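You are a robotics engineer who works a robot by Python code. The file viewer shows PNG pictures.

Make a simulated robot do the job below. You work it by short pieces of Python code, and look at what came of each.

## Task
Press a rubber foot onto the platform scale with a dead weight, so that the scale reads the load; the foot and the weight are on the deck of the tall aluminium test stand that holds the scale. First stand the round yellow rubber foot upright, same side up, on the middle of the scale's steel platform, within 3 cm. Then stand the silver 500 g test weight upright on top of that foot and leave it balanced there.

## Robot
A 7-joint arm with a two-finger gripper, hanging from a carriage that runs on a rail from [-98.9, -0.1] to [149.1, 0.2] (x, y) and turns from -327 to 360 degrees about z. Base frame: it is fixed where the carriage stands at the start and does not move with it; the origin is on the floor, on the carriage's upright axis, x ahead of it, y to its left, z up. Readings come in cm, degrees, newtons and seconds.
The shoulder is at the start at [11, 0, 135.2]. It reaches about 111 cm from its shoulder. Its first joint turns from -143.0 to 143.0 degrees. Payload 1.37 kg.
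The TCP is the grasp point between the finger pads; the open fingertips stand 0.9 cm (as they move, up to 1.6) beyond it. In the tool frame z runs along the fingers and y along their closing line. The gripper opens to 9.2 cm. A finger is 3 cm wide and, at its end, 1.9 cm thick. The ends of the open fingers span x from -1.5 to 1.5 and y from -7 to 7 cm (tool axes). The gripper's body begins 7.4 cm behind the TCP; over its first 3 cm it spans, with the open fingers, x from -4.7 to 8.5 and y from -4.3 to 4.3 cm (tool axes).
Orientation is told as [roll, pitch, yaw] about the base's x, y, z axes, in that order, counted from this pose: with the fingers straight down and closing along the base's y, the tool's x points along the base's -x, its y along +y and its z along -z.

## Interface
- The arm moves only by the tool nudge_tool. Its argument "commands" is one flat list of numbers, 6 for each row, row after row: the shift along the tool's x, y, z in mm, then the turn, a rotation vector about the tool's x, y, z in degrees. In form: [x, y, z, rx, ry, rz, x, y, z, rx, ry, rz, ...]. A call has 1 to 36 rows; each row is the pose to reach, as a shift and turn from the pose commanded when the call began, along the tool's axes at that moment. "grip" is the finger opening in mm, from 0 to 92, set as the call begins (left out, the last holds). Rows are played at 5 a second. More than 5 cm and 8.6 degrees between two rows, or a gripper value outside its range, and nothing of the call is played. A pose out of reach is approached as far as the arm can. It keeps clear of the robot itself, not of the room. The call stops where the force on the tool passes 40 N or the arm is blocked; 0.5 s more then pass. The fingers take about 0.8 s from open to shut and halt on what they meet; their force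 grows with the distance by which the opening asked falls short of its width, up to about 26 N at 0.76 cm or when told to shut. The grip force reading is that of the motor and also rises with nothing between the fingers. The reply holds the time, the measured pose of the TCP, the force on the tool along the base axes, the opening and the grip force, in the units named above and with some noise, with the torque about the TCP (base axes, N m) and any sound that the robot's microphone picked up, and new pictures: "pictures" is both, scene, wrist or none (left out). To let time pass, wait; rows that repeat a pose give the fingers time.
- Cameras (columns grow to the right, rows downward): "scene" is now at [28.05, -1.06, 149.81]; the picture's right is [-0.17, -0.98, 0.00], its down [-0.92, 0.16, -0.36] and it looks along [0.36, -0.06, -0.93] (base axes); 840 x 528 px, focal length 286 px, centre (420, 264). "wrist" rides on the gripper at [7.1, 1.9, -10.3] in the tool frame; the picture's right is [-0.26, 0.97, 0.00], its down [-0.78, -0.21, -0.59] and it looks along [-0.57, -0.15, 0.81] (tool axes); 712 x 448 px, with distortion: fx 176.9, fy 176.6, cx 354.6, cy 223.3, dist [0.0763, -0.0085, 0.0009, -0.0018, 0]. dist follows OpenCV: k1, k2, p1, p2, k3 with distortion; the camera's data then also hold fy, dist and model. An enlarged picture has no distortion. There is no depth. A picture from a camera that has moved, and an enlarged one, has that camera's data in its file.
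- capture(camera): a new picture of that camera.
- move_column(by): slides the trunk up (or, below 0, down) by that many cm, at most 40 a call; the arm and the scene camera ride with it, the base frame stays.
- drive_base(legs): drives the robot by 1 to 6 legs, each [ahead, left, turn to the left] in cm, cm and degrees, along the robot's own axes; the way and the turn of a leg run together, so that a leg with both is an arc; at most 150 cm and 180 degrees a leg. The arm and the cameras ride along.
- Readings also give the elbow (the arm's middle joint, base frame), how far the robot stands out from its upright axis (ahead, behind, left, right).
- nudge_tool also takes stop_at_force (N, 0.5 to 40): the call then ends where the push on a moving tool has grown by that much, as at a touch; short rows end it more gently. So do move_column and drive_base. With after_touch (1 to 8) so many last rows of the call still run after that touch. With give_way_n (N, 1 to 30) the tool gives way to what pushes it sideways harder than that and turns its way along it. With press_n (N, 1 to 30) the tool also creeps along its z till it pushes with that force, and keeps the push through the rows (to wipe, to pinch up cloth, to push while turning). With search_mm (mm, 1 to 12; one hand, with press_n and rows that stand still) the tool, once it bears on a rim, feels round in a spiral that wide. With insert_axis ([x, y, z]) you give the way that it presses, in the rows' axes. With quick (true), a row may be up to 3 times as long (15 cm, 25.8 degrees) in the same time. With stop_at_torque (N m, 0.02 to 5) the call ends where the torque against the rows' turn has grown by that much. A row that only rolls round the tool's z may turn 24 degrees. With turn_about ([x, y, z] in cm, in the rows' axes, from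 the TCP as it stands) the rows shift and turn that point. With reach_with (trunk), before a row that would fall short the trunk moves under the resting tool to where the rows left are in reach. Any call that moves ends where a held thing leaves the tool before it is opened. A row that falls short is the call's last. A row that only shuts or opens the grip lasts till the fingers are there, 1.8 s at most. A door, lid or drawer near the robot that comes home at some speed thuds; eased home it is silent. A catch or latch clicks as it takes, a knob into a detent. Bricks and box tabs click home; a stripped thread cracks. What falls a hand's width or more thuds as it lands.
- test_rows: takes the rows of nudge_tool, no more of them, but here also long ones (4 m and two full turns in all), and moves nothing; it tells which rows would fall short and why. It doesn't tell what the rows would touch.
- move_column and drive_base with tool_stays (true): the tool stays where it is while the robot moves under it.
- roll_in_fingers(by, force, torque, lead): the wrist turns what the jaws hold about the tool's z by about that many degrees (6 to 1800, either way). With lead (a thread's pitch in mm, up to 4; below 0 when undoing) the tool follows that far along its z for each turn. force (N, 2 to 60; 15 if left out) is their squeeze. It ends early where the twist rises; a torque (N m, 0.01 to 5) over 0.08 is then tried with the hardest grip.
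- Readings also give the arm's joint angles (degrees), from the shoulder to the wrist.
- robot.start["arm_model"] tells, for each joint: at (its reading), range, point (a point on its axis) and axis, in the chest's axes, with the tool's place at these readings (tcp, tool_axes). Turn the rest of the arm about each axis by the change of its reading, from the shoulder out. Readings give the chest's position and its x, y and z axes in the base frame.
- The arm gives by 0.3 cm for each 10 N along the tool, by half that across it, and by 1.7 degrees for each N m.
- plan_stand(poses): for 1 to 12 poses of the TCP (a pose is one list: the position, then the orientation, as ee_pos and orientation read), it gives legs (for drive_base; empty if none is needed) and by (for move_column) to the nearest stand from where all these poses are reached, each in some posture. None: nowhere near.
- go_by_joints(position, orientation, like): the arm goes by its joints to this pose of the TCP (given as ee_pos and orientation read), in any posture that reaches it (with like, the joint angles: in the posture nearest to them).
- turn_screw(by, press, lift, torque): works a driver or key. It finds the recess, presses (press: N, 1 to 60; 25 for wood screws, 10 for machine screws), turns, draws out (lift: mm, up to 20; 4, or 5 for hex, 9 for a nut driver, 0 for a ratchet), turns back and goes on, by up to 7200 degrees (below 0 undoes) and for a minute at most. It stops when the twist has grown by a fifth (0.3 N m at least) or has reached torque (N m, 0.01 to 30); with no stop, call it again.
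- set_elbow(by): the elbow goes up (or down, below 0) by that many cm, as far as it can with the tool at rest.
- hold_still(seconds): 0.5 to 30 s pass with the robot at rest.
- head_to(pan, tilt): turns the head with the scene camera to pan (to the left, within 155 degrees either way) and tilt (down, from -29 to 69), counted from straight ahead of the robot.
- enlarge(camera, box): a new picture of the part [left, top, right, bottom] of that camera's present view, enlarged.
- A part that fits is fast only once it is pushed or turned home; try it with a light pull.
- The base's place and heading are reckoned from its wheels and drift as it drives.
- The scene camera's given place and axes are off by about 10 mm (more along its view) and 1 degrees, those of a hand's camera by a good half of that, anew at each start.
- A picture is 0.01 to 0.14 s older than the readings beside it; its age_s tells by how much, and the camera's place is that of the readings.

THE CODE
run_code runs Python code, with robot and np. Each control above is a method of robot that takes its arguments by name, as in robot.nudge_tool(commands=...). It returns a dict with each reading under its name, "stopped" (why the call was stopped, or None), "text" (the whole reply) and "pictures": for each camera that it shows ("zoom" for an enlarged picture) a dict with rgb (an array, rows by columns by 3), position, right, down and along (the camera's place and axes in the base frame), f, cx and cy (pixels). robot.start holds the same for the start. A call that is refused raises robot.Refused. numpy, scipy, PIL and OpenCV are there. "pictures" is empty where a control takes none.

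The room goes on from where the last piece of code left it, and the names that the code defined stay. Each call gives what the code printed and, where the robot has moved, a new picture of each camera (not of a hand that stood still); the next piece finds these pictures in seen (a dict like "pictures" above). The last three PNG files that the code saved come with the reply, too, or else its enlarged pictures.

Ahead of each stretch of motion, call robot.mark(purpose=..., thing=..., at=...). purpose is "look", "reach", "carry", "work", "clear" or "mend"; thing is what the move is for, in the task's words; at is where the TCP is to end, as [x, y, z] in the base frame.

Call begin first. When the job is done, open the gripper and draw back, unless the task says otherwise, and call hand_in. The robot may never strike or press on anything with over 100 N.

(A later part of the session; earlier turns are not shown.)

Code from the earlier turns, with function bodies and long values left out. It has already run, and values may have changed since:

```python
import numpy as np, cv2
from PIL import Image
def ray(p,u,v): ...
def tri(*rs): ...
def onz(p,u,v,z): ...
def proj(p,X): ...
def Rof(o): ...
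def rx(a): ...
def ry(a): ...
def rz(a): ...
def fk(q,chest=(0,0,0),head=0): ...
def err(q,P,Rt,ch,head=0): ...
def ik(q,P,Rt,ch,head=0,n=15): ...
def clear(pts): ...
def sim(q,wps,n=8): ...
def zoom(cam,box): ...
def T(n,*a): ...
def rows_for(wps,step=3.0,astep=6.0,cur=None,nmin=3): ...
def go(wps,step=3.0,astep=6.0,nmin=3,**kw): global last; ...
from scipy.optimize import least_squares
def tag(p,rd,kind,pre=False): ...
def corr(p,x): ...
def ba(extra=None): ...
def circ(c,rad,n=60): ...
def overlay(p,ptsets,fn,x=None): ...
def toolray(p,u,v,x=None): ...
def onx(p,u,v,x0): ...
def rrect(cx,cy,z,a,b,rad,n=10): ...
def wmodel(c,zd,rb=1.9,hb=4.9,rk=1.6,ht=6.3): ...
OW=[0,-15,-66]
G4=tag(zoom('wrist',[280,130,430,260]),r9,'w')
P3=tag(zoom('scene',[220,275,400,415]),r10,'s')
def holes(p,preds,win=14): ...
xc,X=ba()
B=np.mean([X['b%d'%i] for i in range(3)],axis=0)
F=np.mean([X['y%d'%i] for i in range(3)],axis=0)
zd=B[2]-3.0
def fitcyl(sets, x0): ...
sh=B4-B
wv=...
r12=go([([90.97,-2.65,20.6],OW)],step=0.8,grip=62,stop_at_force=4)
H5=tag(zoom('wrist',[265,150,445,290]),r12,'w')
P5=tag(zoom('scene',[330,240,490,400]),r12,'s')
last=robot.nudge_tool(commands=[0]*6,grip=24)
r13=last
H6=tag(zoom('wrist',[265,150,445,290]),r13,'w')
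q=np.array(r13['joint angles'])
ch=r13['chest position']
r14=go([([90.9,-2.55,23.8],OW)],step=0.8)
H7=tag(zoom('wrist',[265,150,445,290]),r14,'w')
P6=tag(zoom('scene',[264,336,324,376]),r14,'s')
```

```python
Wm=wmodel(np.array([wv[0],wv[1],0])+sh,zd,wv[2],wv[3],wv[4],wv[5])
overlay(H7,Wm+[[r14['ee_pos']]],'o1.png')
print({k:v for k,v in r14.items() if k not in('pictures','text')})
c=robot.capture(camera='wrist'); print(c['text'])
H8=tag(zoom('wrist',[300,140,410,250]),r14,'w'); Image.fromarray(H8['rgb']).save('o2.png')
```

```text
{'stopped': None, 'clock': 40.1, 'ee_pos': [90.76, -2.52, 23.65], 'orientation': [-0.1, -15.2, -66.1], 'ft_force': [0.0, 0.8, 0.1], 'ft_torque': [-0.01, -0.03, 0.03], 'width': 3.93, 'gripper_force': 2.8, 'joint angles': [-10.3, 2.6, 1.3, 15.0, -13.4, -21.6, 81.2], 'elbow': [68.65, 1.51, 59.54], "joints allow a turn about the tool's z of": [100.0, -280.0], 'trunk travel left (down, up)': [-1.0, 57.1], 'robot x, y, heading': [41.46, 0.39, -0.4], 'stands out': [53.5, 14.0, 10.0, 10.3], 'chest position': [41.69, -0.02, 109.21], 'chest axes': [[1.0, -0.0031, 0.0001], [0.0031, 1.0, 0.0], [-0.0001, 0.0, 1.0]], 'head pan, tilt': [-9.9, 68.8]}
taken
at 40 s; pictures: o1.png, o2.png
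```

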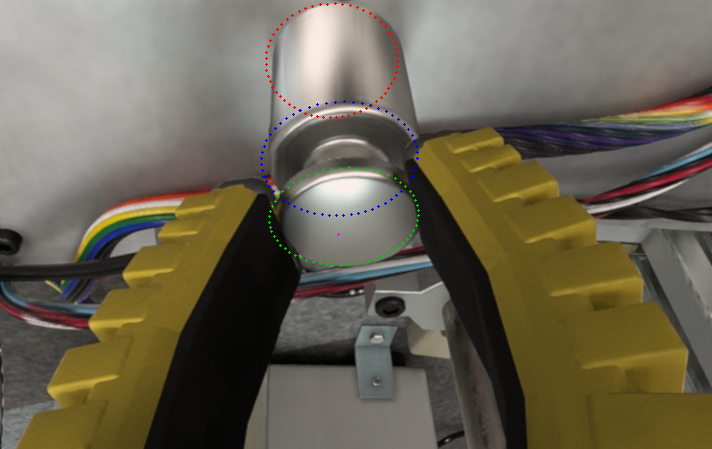

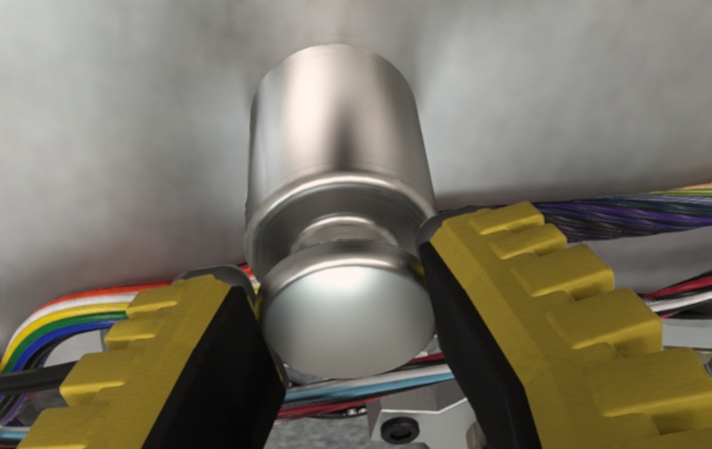

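```python
robot.mark(purpose='mend',thing='silver 500 g test weight',at=[90.97,-2.65,20.0])
last=robot.hold_still(seconds=0.5); print(last['text'])
H9=tag(zoom('wrist',[300,140,410,250]),last,'w')
```

```text
clock: 40.7
ee_pos: [90.87, -2.54, 23.76]
orientation: [-0.1, -15.2, -66.1]
ft_force: [0.8, 0.2, 0.9]
mean force: [0.19, -0.12, 1.19]
ft_torque: [-0.01, 0.02, 0.03]
width: 2.75
gripper_force: 9.9
joint angles: [-10.3, 2.7, 1.3, 15.0, -13.5, -21.7, 81.2]
elbow: [68.37, 1.64, 59.62]
trunk travel left (down, up): [-1.0, 57.1]
robot x, y, heading: [41.46, 0.39, -0.4]
stands out: [53.3, 14.0, 10.0, 10.3]
chest position: [41.7, -0.01, 109.21]
chest axes: [[1.0, -0.0031, 0.0002], [0.0031, 1.0, 0.0], [-0.0002, 0.0, 1.0]]
head pan, tilt: [-9.9, 68.8]
at 41 s; pictures: scene, wrist, 108_zoom.png
```

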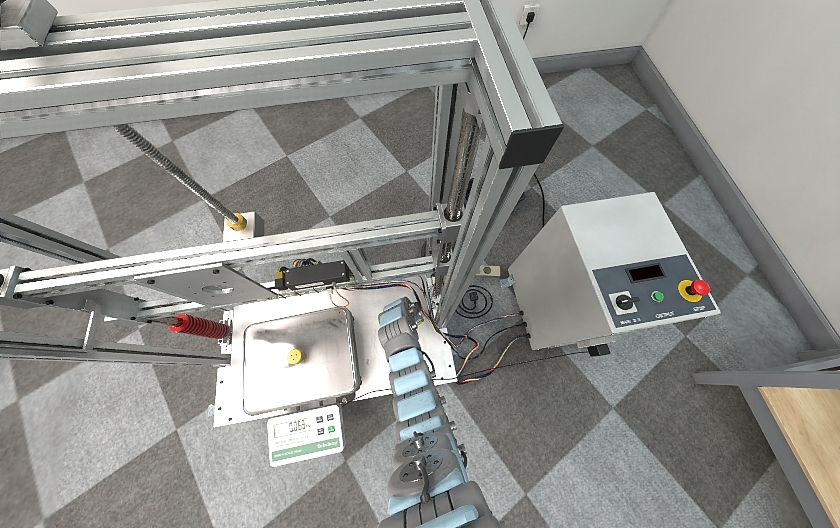

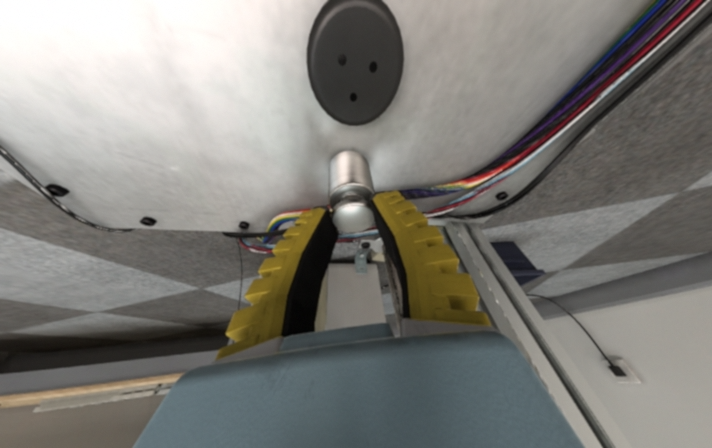

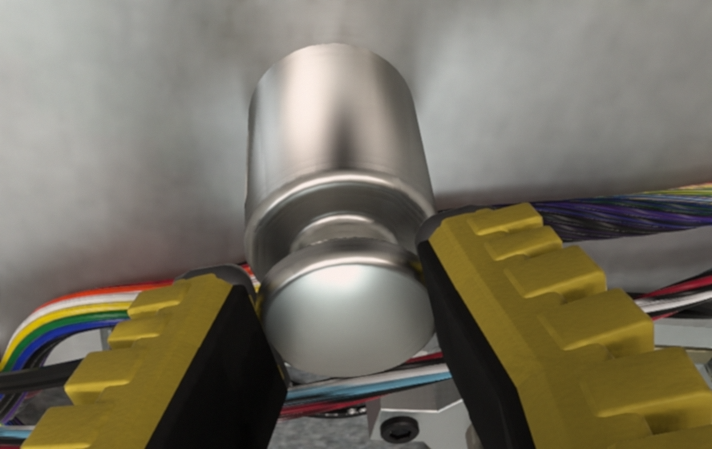

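```python
robot.mark(purpose='mend',thing='silver 500 g test weight',at=[91.0,-2.72,20.2])
last=robot.nudge_tool(commands=[0]*6,grip=58); print(last['width'],last['gripper_force'],last['ee_pos'],last['stopped'])
assert last['width']>5.4
r15=go([([91.0,-2.72,20.2],OW)],step=0.8,stop_at_force=4)
H10=tag(zoom('wrist',[265,150,445,290]),r15,'w')
if not r15['stopped']:
    last=robot.nudge_tool(commands=[0]*6,grip=24); print(last['text']); r16=last
    H11=tag(zoom('wrist',[265,150,445,290]),r16,'w')
```

```text
5.88 2.7 [90.83, -2.55, 23.73] None
clock: 43.4
ee_pos: [91.06, -2.71, 20.18]
orientation: [0.3, -14.9, -66.0]
ft_force: [-0.3, 0.0, -0.3]
ft_torque: [-0.03, 0.01, 0.01]
width: 5.88
gripper_force: 1.6
joint angles: [-10.2, 4.9, 1.4, 10.2, -14.8, -17.5, 84.2]
elbow: [71.41, 1.8, 59.35]
joints allow a turn about the tool's z of: [90.0, -260.0]
trunk travel left (down, up): [-1.0, 57.1]
robot x, y, heading: [41.46, 0.39, -0.4]
stands out: [54.5, 14.0, 10.0, 10.3]
chest position: [41.69, -0.02, 109.21]
chest axes: [[1.0, -0.0031, 0.0], [0.0031, 1.0, 0.0], [0.0, 0.0, 1.0]]
head pan, tilt: [-9.9, 68.8]
clock: 44.6
ee_pos: [90.89, -2.7, 20.25]
orientation: [0.0, -14.9, -65.7]
ft_force: [-2.5, 0.8, 4.7]
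mean force: [-1.31, 0.03, 2.15]
ft_torque: [-0.05, 0.01, 0.0]
width: 3.2
gripper_force: 26.7
joint angles: [-10.3, 4.8, 1.4, 10.4, -14.8, -17.7, 83.8]
elbow: [70.87, 1.89, 59.73]
joints allow a turn about the tool's z of: [90.0, -260.0]
trunk travel left (down, up): [-1.0, 57.1]
robot x, y, heading: [41.46, 0.39, -0.4]
stands out: [53.3, 14.0, 10.0, 10.3]
chest position: [41.66, -0.01, 109.22]
chest axes: [[1.0, -0.0031, -0.0002], [0.0031, 1.0, 0.0], [0.0002, 0.0, 1.0]]
head pan, tilt: [-9.9, 68.8]
at 45 s; pictures: scene, wrist, 113_zoom.png, 115_zoom.png
```

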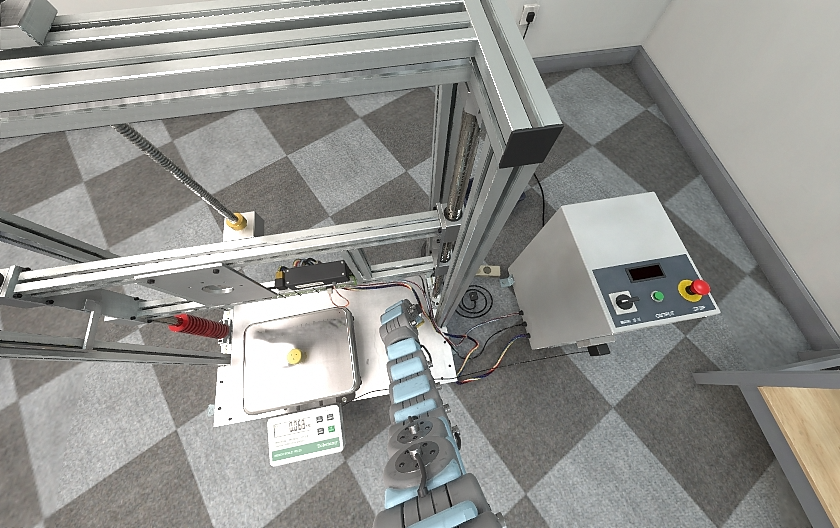

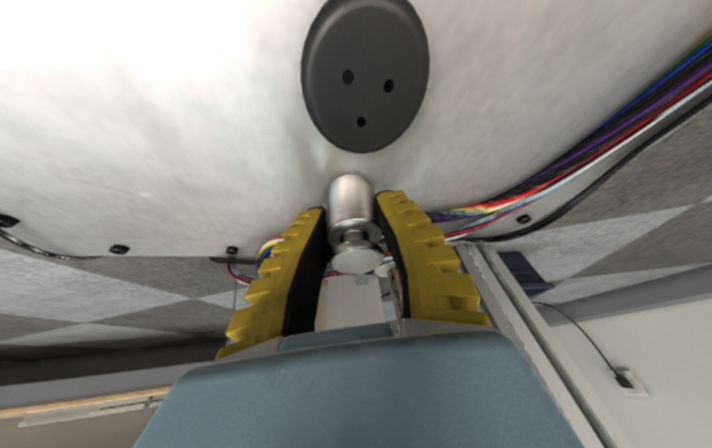

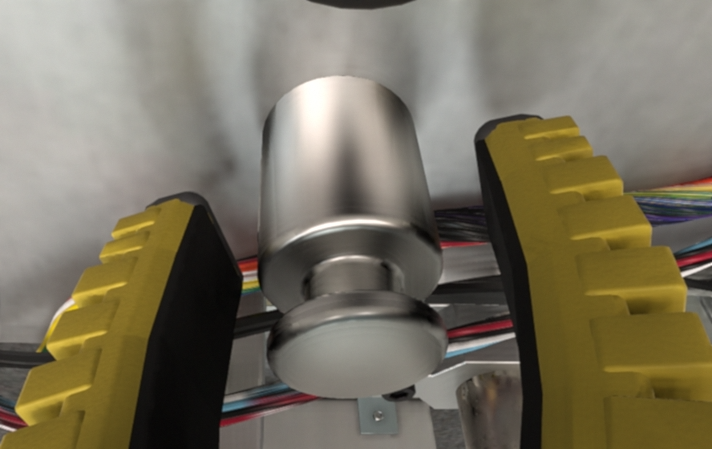

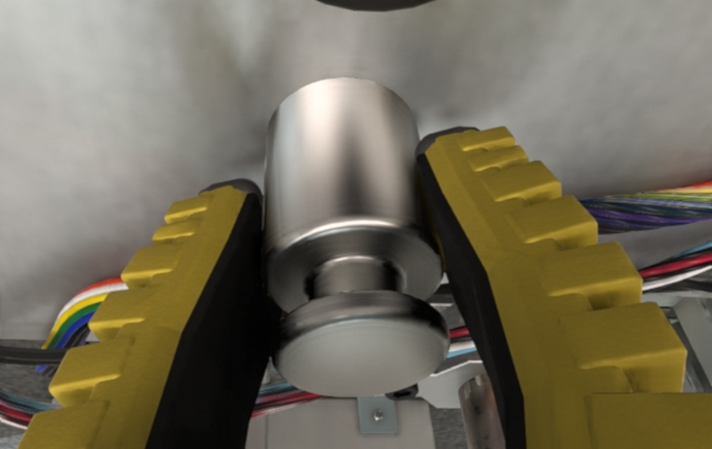

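```python
robot.mark(purpose='carry',thing='silver 500 g test weight',at=[82.4,40.1,34.9])
r17=go([([90.9,-2.65,22.3],OW)],step=0.3)
H12=tag(zoom('wrist',[265,150,445,290]),r17,'w')
```

```text
clock: 47.5
ee_pos: [91.12, -2.55, 22.29]
orientation: [0.3, -14.8, -66.2]
ft_force: [0.2, 0.5, -5.7]
ft_torque: [0.02, 0.04, 0.01]
width: 3.13
gripper_force: 26.2
joint angles: [-9.7, 3.5, 1.2, 13.2, -13.7, -20.0, 81.8]
elbow: [69.79, 1.67, 59.4]
joints allow a turn about the tool's z of: [100.0, -270.0]
trunk travel left (down, up): [-1.0, 57.1]
robot x, y, heading: [41.46, 0.39, -0.4]
stands out: [53.5, 14.0, 10.0, 10.3]
chest position: [41.68, -0.01, 109.21]
chest axes: [[1.0, -0.0031, -0.0001], [0.0031, 1.0, 0.0001], [0.0001, -0.0001, 1.0]]
head pan, tilt: [-9.9, 68.8]
at 47 s; pictures: scene, wrist, 119_zoom.png
```

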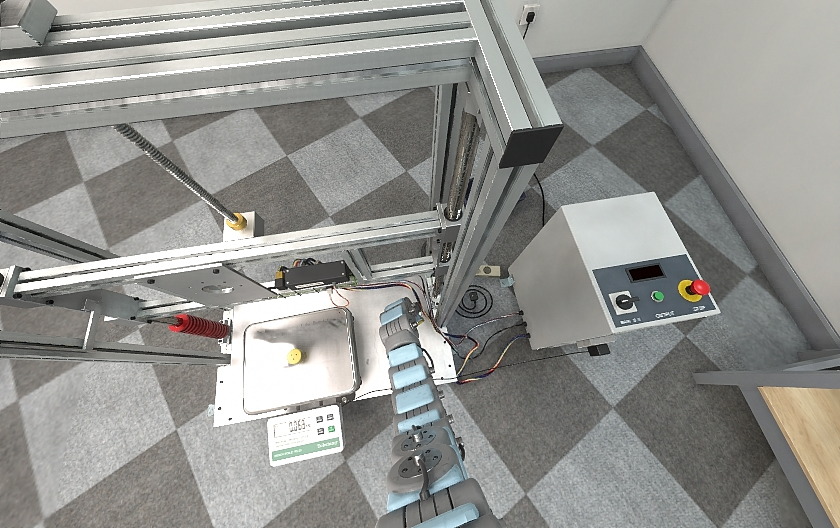

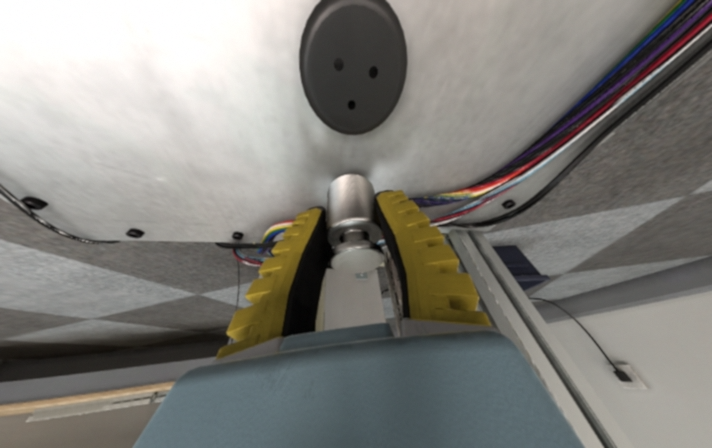

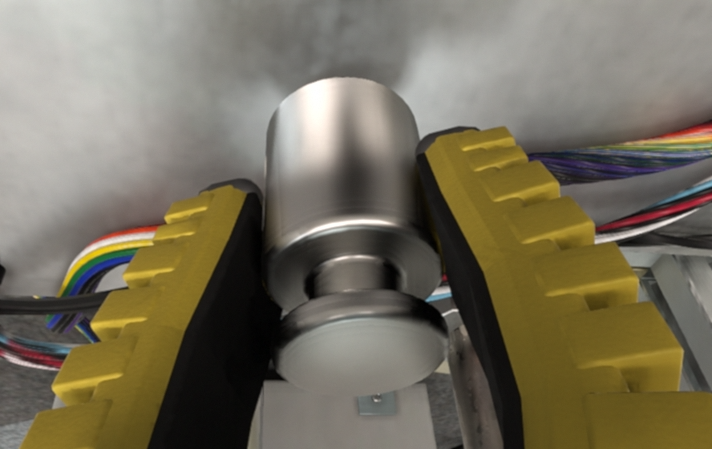

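```python
zt=F[2]+(31.26-19.73)
Fa=np.mean([onz(corr(G4,xc),*uv,zt) for uv in [(306,322),(380,301),(364.5,349)]],axis=0)
Fb=np.mean([onz(corr(P6,xc),*uv,zt) for uv in [(387.5,253.5),(449.5,248),(415,306.5)]],axis=0)
Fc=np.mean([onz(corr(P3,xc),*uv,zt) for uv in [(349,232.5),(367,231),(357,247)]],axis=0)
print(Fa,Fb,Fc,sh)
def fitw(p,bot,sho,kn,x0):
    def res(v):
        ax=np.array([v[3],v[4],1.]);ax/=np.linalg.norm(ax);out=[]
        for pts,h,rad in ((bot,0.15,wv[2]),(sho,wv[3],wv[2]),(kn,wv[5],wv[4])):
            c=v[:3]+ax*h
            for uv in pts:
                o,d=ray(corr(p,xc),*uv);P=o+d*((c-o)@ax)/(d@ax);out.append(np.linalg.norm(P-c)-rad)
        return np.r_[out,v[3:]*3]
    s=least_squares(res,np.r_[x0,0,0]);return s.x,np.abs(s.fun).max()
v,e=fitw(H12,[(268,128),(295,89),(342,77),(388,87),(416,120)],[(290,235),(350,215),(415,228)],[(275,355),(305,385),(360,395),(420,380),(447,345)],np.array(r17['ee_pos'])-[0,0,3.45])
off=rz(66)@(v[:3]-np.array(r17['ee_pos'])); print(v,e,'offset (heading frame)',off)
OP=[0,-15,5]
tgt=Fa+sh-rz(5)@np.array([0.1,0,-3.45]); print('target',tgt)
robot.mark(purpose='carry',thing='silver 500 g test weight',at=[float(t) for t in tgt])
r18=go([([90.3,-2.0,25.5],OW),([87,1.5,30],[0,-15,-57]),([83,9,34],[0,-15,-40]),([81.3,21,36.5],[0,-15,-17]),([tgt[0],tgt[1],36.8],OP)],step=2.2,astep=4)
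H13=tag(zoom('wrist',[265,130,445,290]),r18,'w')
```

```text
[82.723 40.07  31.31 ] [82.627 40.403 31.31 ] [82.68  40.397 31.31 ] [-0.166 -0.013  0.001]
[91.301 -2.611 18.964  0.    -0.013] 0.12445279969027756 offset (heading frame) [ 0.129  0.141 -3.326]
target [82.458 40.048 34.761]
clock: 53.2
ee_pos: [82.32, 40.0, 36.65]
orientation: [-0.5, -15.1, 4.9]
ft_force: [0.1, 0.7, -4.7]
ft_torque: [0.01, 0.0, -0.01]
width: 3.13
gripper_force: 26.2
joint angles: [-55.9, 5.3, -3.9, 19.1, -19.7, -27.9, 53.2]
elbow: [63.04, 21.4, 64.66]
joints allow a turn about the tool's z of: [130.0, -250.0]
trunk travel left (down, up): [-1.0, 57.1]
robot x, y, heading: [41.46, 0.39, -0.4]
stands out: [43.1, 14.0, 46.6, 10.8]
chest position: [41.66, 0.04, 109.23]
chest axes: [[1.0, -0.0032, -0.0004], [0.0032, 1.0, -0.0005], [0.0004, 0.0005, 1.0]]
head pan, tilt: [-9.9, 68.8]
at 53 s; pictures: scene, wrist, 123_zoom.png
```

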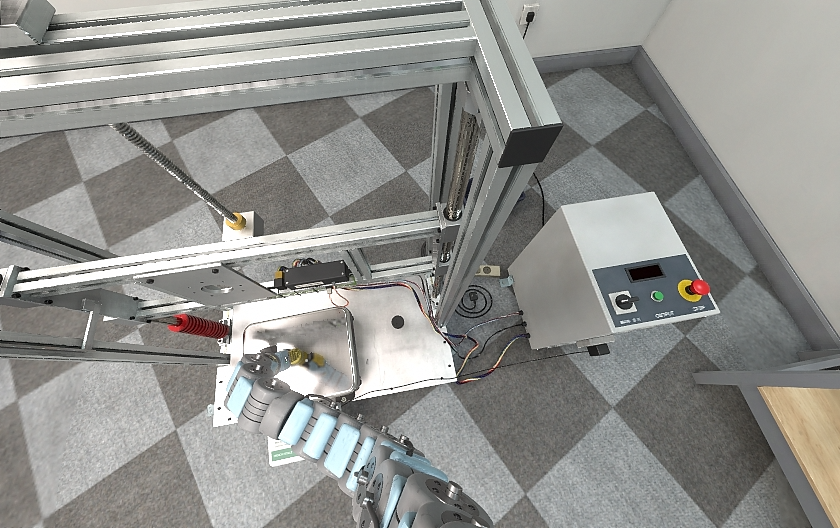

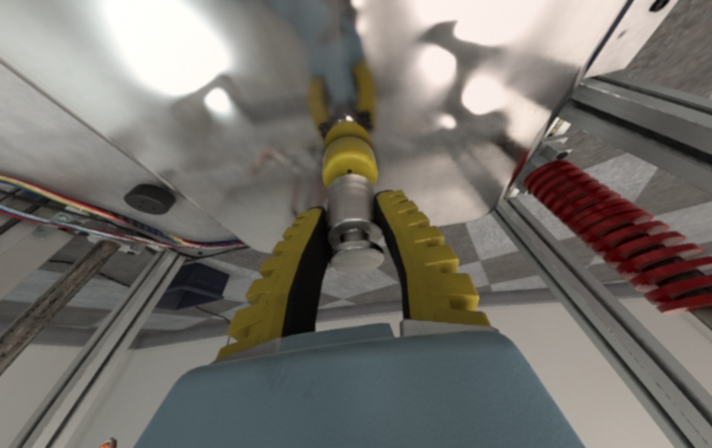

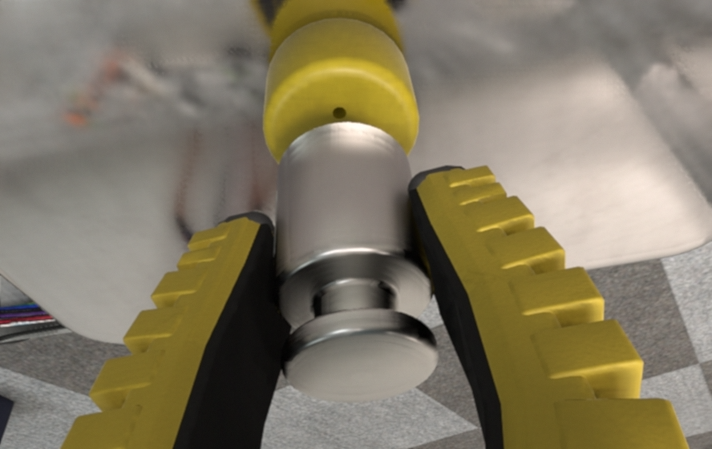

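```python
hl=[onz(corr(G4,xc),*uv,zt)-Fa for uv in [(306,322),(380,301),(364.5,349)]]; print(hl)
hn=hl[int(np.argmin([h[0] for h in hl]))]
Fn=onz(corr(H13,xc),339,112.5,zt)-hn; print('foot now',Fn)
def conv(p,q_,uv): return ((uv[0]-p['cx'])/p['f']*q_['f']+q_['cx'],(uv[1]-p['cy'])/p['f']*q_['f']+q_['cy'])
# weight pose carried over in the camera frame from the deck grasp
def cam(p):
    c=corr(p,xc);return c['position'],np.array([c['right'],c['down'],c['along']]).T
o0,C0=cam(H11);o1,C1=cam(H13)
bp=np.array([onz(corr(H11,xc),*uv,zd+0.15) for uv in [(268,128),(295,89),(342,77),(388,87),(416,120)]])
c0=least_squares(lambda c:np.linalg.norm(bp[:,:2]-c,axis=1)-wv[2],[91,-2.8]).x; print('weight on deck',c0)
Wb=o1+C1@C0.T@(np.r_[c0,zd]-o0); ax=C1@C0.T@[0,0,1]; print('weight base',Wb,'axis',ax,'delta',Fn-Wb)
overlay(H13,[circ(Fn-[0,0,.35],2.5),circ(Fn-[0,0,2.75],2.5)]+wmodel(Wb*[1,1,0],Wb[2],*wv[2:]),'o1.png')
P7=tag(zoom('scene',[250,325,340,385]),r18,'s'); Image.fromarray(P7['rgb']).save('o2.png')
```

```text
[array([ 0.397, -0.83 ,  0.   ]), array([-0.923,  0.07 ,  0.   ]), array([0.527, 0.76 , 0.   ])]
foot now [82.643 40.01  31.31 ]
weight on deck [90.993 -2.935]
weight base [82.681 39.963 33.04 ] axis [-0.004  0.008  1.   ] delta [-0.037  0.047 -1.73 ]
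at 53 s; pictures: o1.png, o2.png
```

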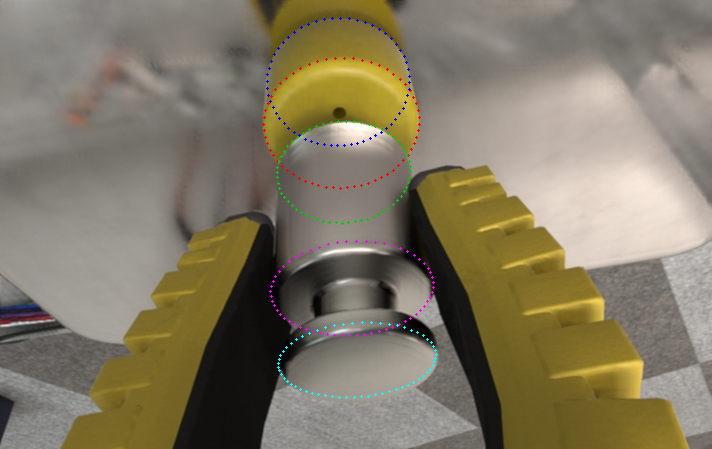

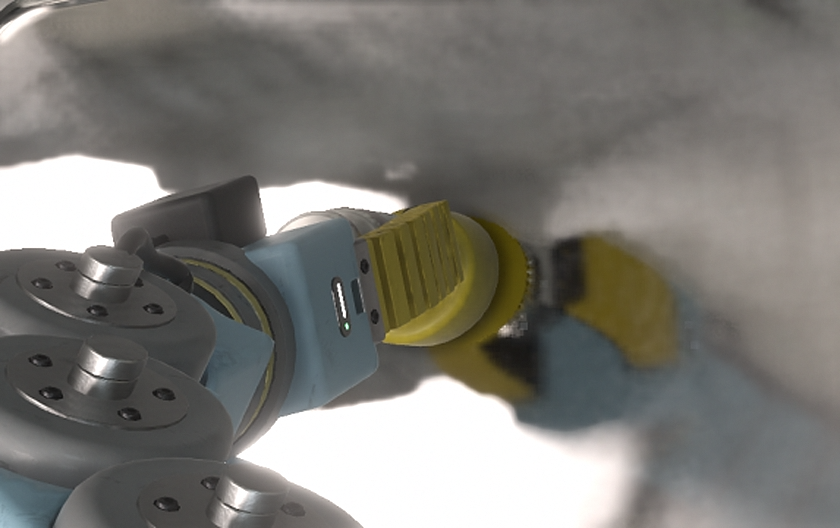

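```python
p=np.array(r18['ee_pos'])+[-0.05,0.03,-2.5]
robot.mark(purpose='carry',thing='silver 500 g test weight',at=[float(p[0]),float(p[1]),34.9])
r19=go([(p,[-0.1,-15,4.9])],step=0.18,stop_at_force=4.5)
H14=tag(zoom('wrist',[265,130,445,290]),r19,'w')
o1,C1=cam(H14); Wb=o1+C1@C0.T@(np.r_[c0,zd]-o0); print('weight base',Wb,'delta',Fn-Wb)
overlay(H14,[circ(Fn-[0,0,.35],2.5),circ(Fn-[0,0,2.75],2.5)]+wmodel(Wb*[1,1,0],Wb[2],*wv[2:]),'o1.png')
```

```text
clock: 56.3
ee_pos: [82.36, 40.0, 34.77]
orientation: [-0.3, -15.0, 5.1]
ft_force: [-0.1, -0.6, -4.1]
ft_torque: [0.01, 0.02, 0.0]
width: 3.13
gripper_force: 26.4
joint angles: [-55.3, 5.5, -3.9, 17.9, -19.7, -26.4, 53.8]
elbow: [62.99, 21.45, 64.4]
joints allow a turn about the tool's z of: [120.0, -250.0]
trunk travel left (down, up): [-0.9, 57.2]
robot x, y, heading: [41.47, 0.39, -0.4]
stands out: [43.1, 14.0, 46.4, 10.8]
chest position: [41.7, 0.08, 109.23]
chest axes: [[1.0, -0.0032, -0.0001], [0.0032, 1.0, -0.0002], [0.0001, 0.0002, 1.0]]
head pan, tilt: [-9.9, 68.8]
stopped in row 13: the force on the tool changed by as much as was asked; the commanded pose now lies on the row's line, as far along as the tool got
weight base [82.522 39.976 31.283] delta [0.121 0.034 0.027]
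at 56 s; pictures: scene, wrist, o1.png
```

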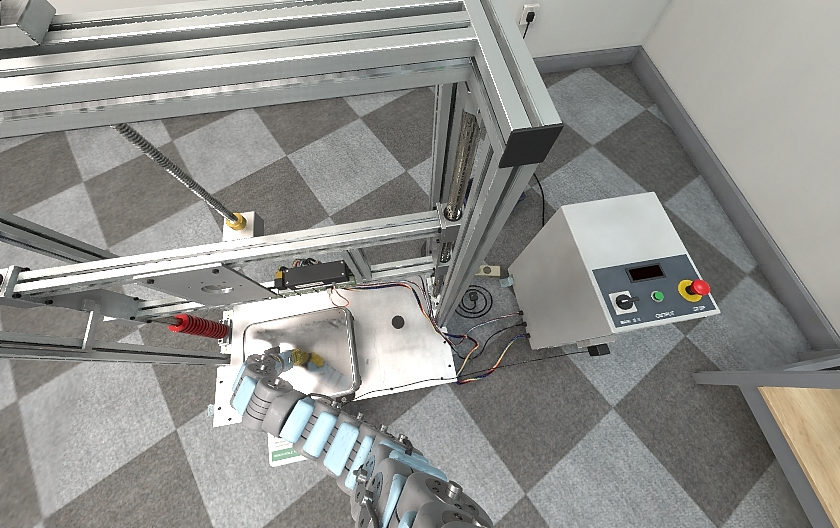

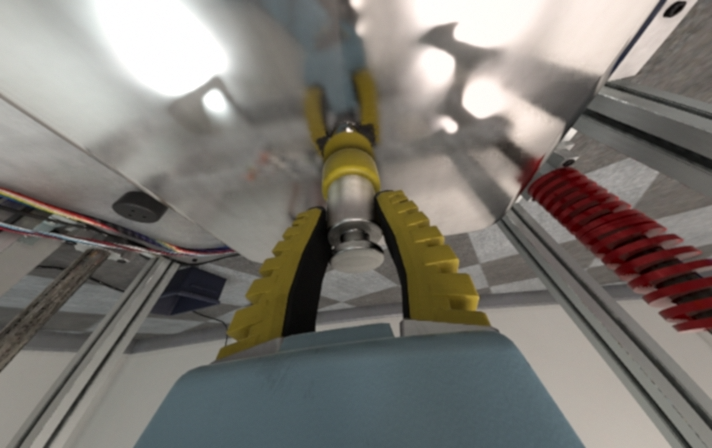

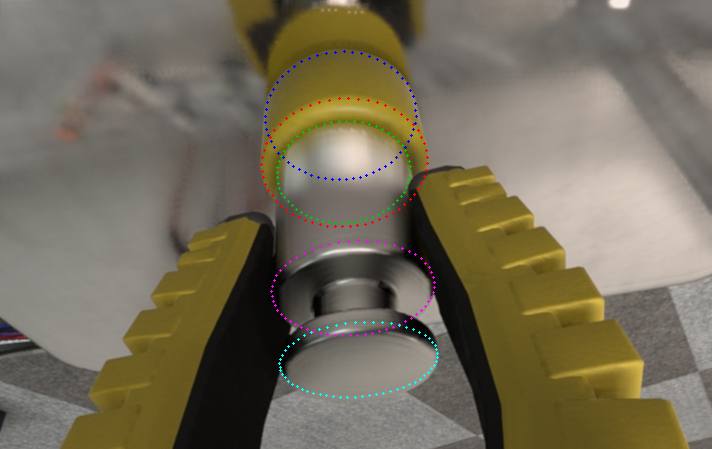

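```python
d=Rof(last['orientation']).T@np.array([0,0,-1.3])
row=[float(x) for x in d]+[0,0,0]
last=robot.nudge_tool(commands=row*3); print(last['text'][:260],last['stopped'])
fz=last.get('mean force',last['ft_force'])[2]
if max(fz,last['ft_force'][2])>-3:
    robot.mark(purpose='clear',thing='silver 500 g test weight',at=[70,30,44])
    last=robot.nudge_tool(commands=[0]*6,grip=75); print(last['text'][:260],last['stopped'])
r20=last
H15=tag(zoom('wrist',[265,130,445,290]),r20,'w')
```

```text
clock: 57.0
ee_pos: [82.36, 40.02, 34.76]
orientation: [-0.3, -14.9, 5.1]
ft_force: [-0.5, -1.1, 0.4]
mean force: [-0.16, -1.34, 0.0]
ft_torque: [-0.02, 0.08, 0.05]
width: 3.13
gripper_force: 26.1
joint angles: [-55.3, 5.6, -3.9, 17.8, -19.7, -26.4, 53.8]
elbo None
clock: 58.8
ee_pos: [82.27, 39.95, 34.73]
orientation: [-0.3, -15.0, 5.1]
ft_force: [0.3, -0.2, 0.2]
mean force: [-0.02, 0.01, -0.28]
ft_torque: [0.01, 0.02, -0.01]
width: 7.54
gripper_force: 1.6
joint angles: [-55.3, 5.5, -4.0, 17.9, -19.8, -26.5, 53.8]
elbow None
at 59 s; pictures: scene, wrist, 132_zoom.png
```

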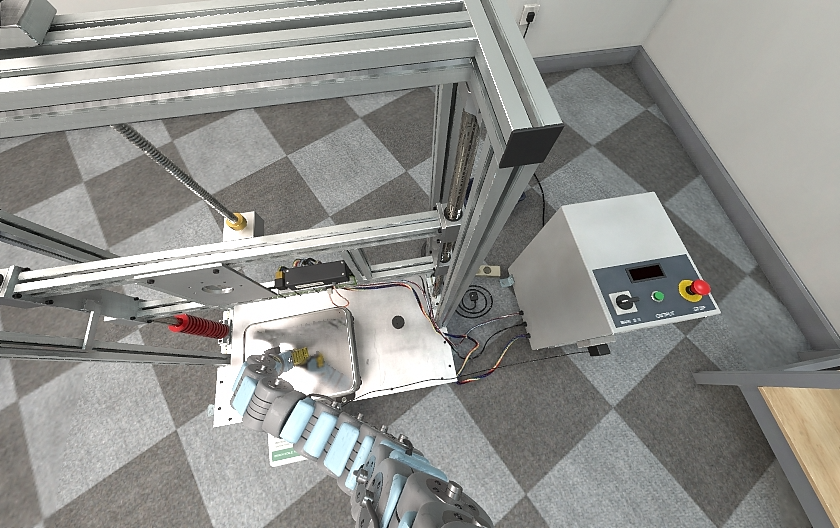

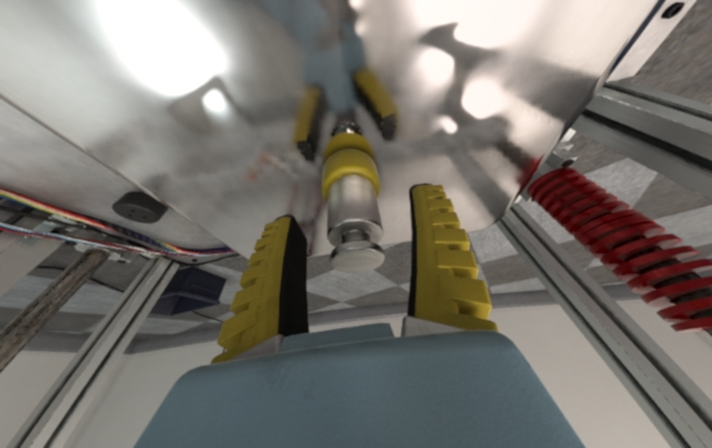

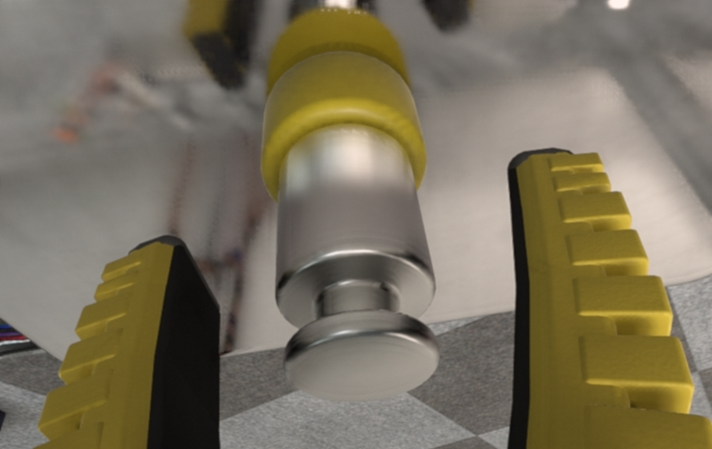

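```python
wps=[([79.5,39.7,41.0],[0,-15,5]),([73.5,33,42.5],[0,-15,12]),([69,14,42],[0,-15,30])]
sim(np.array(r20['joint angles']),[(r20['ee_pos'],OP,ch)]+[(a_,b_,ch) for a_,b_ in wps])
robot.mark(purpose='clear',thing='silver 500 g test weight',at=[69,14,42])
r21=go(wps,step=2.5)
E1=tag(zoom('scene',[220,290,420,475]),r21,'s')
E2=tag(zoom('scene',[255,330,335,382]),r21,'s')
Wl=robot.capture(camera='wrist')['pictures']['wrist'];u,v=proj(Wl,[82.6,40,33]);print(u,v)
E3=zoom('wrist',[int(u-80),int(v-55),int(u+80),int(v+55)])
```

```text
[79.5, 39.7, 41.0] [0, -15, 5] [41.68, -0.02, 109.22] q [-59.   4.  -5.  23. -22. -32.  52.] e 0.01 elbow [60. 20. 65.] {'upR': 32.8, 'cross': 18.9, 'top': 31.3, 'loop': 23.9}
[73.5, 33, 42.5] [0, -15, 12] [41.68, -0.02, 109.22] q [-65.  -2.  -5.  30. -21. -34.  45.] e 0.00 elbow [55. 12. 64.] {'upR': 33.2, 'cross': 24.9, 'top': 31.3, 'loop': 24.6}
[69, 14, 42] [0, -15, 30] [41.68, -0.02, 109.22] q [-46. -13.   2.  36.  -2. -30.  19.] e 0.02 elbow [48. -6. 66.] {'upR': 29.5, 'cross': 28.9, 'top': 31.3, 'loop': 26.6}
clock: 62.7
ee_pos: [69.08, 13.96, 41.83]
orientation: [0.4, -14.9, 30.1]
ft_force: [0.9, 0.3, 0.3]
ft_torque: [-0.04, 0.02, 0.01]
width: 7.54
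gripper_force: 1.3
joint angles: [-45.0, -13.0, 1.6, 36.0, -1.4, -30.2, 16.9]
elbow: [47.57, -6.08, 65.45]
joints allow a turn about the tool's z of: [210.0, -240.0]
trunk travel left (down, up): [-0.9, 57.2]
robot x, y, heading: [41.47, 0.39, -0.4]
stands out: [31.8, 14.0, 20.0, 21.6]
chest position: [41.68, 0.07, 109.28]
chest axes: [[1.0, -0.0031, 0.0001], [0.0031, 1.0, 0.0001], [-0.0001, -0.0001, 1.0]]
head pan, tilt: [-9.9, 68.8]
462.3712942516666 247.39424659791686
at 63 s; pictures: scene, wrist, 136_zoom.png, 137_zoom.png, 139_zoom.png
```

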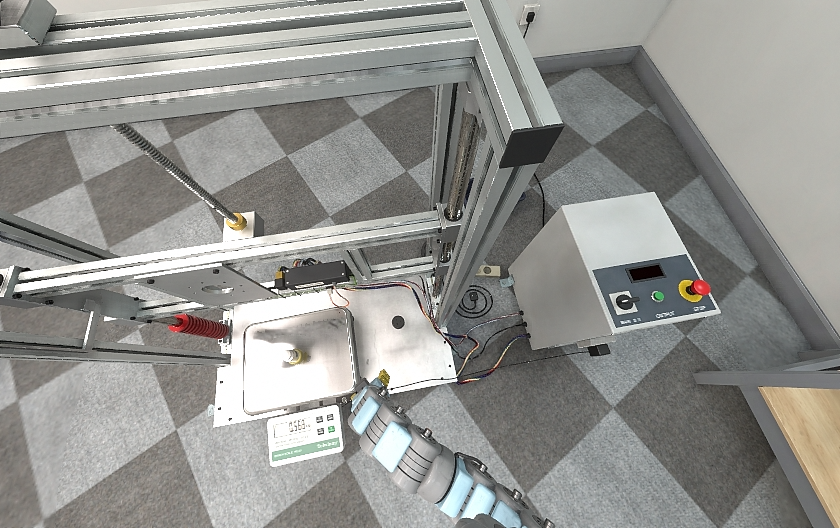

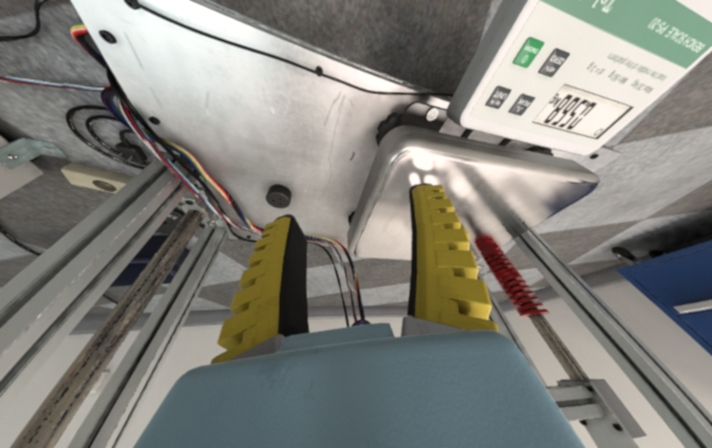

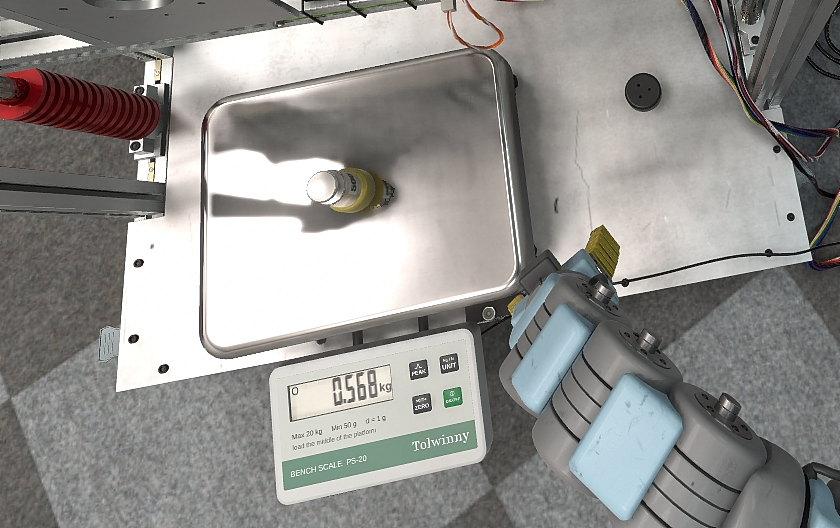

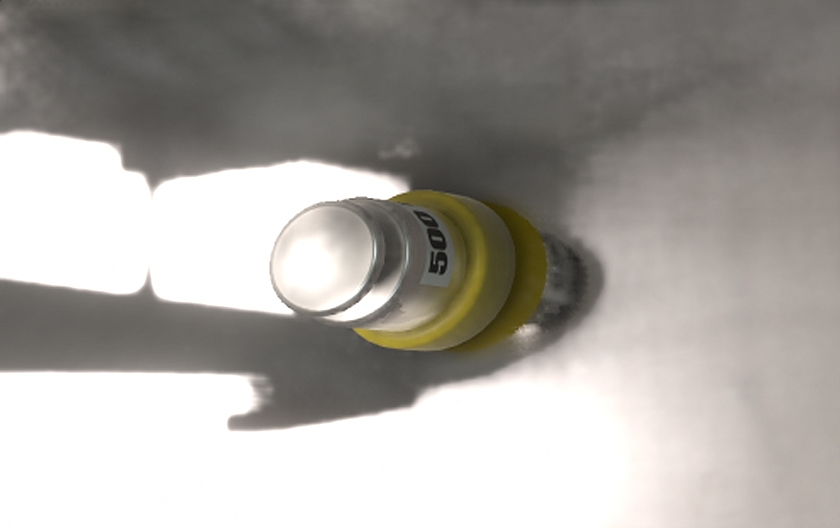

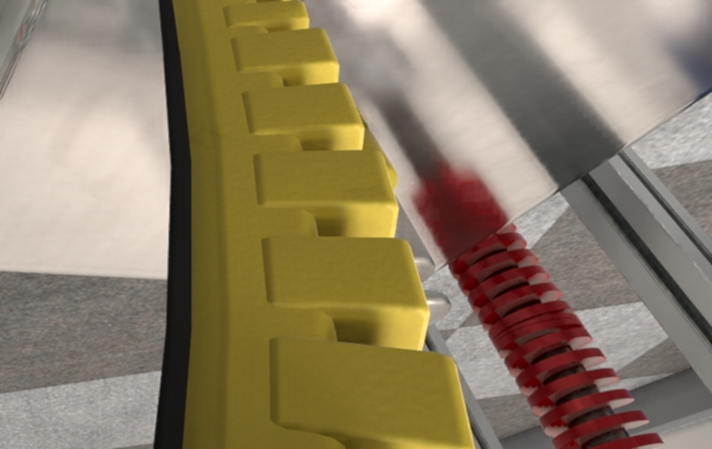

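```python
c=corr(E1,xc); zp=zt-3.0
l,rr,bk,fr=[onz(c,*uv,zp) for uv in [(207,230),(506,170),(350,80),(360,315)]]
mid=np.array([(bk[0]+fr[0])/2,(l[1]+rr[1])/2]); print(l,rr,bk,fr,'middle',mid)
c2=corr(E2,xc)
bp=np.array([onz(c2,*uv,zp+0.3) for uv in [(514,262),(500,222),(497,312),(462,343)]])
fc=least_squares(lambda k:np.linalg.norm(bp[:,:2]-k,axis=1)-2.5,mid).x
kc=onz(c2,324,258,zt+6.3)[:2]
print('foot',fc,'off middle',np.linalg.norm(fc-mid),'knob',kc,'off foot',np.linalg.norm(kc-fc))
print('black foot',onz(c,643,90,B[2]),B)
```

```text
[81.16 58.02 28.31] [81.86 22.09 28.31] [96.36 40.78 28.31] [68.66 40.14 28.31] middle [82.51  40.055]
foot [82.566 40.416] off middle 0.3653545260090186 knob [82.54 40.37] off foot 0.052945362490957736
black foot [90.16  4.51 19.78] [90.266  4.633 19.779]
at 63 s; pictures: none, as the robot has not moved
```

Request:
hand_in()

```text
Handed in.
```

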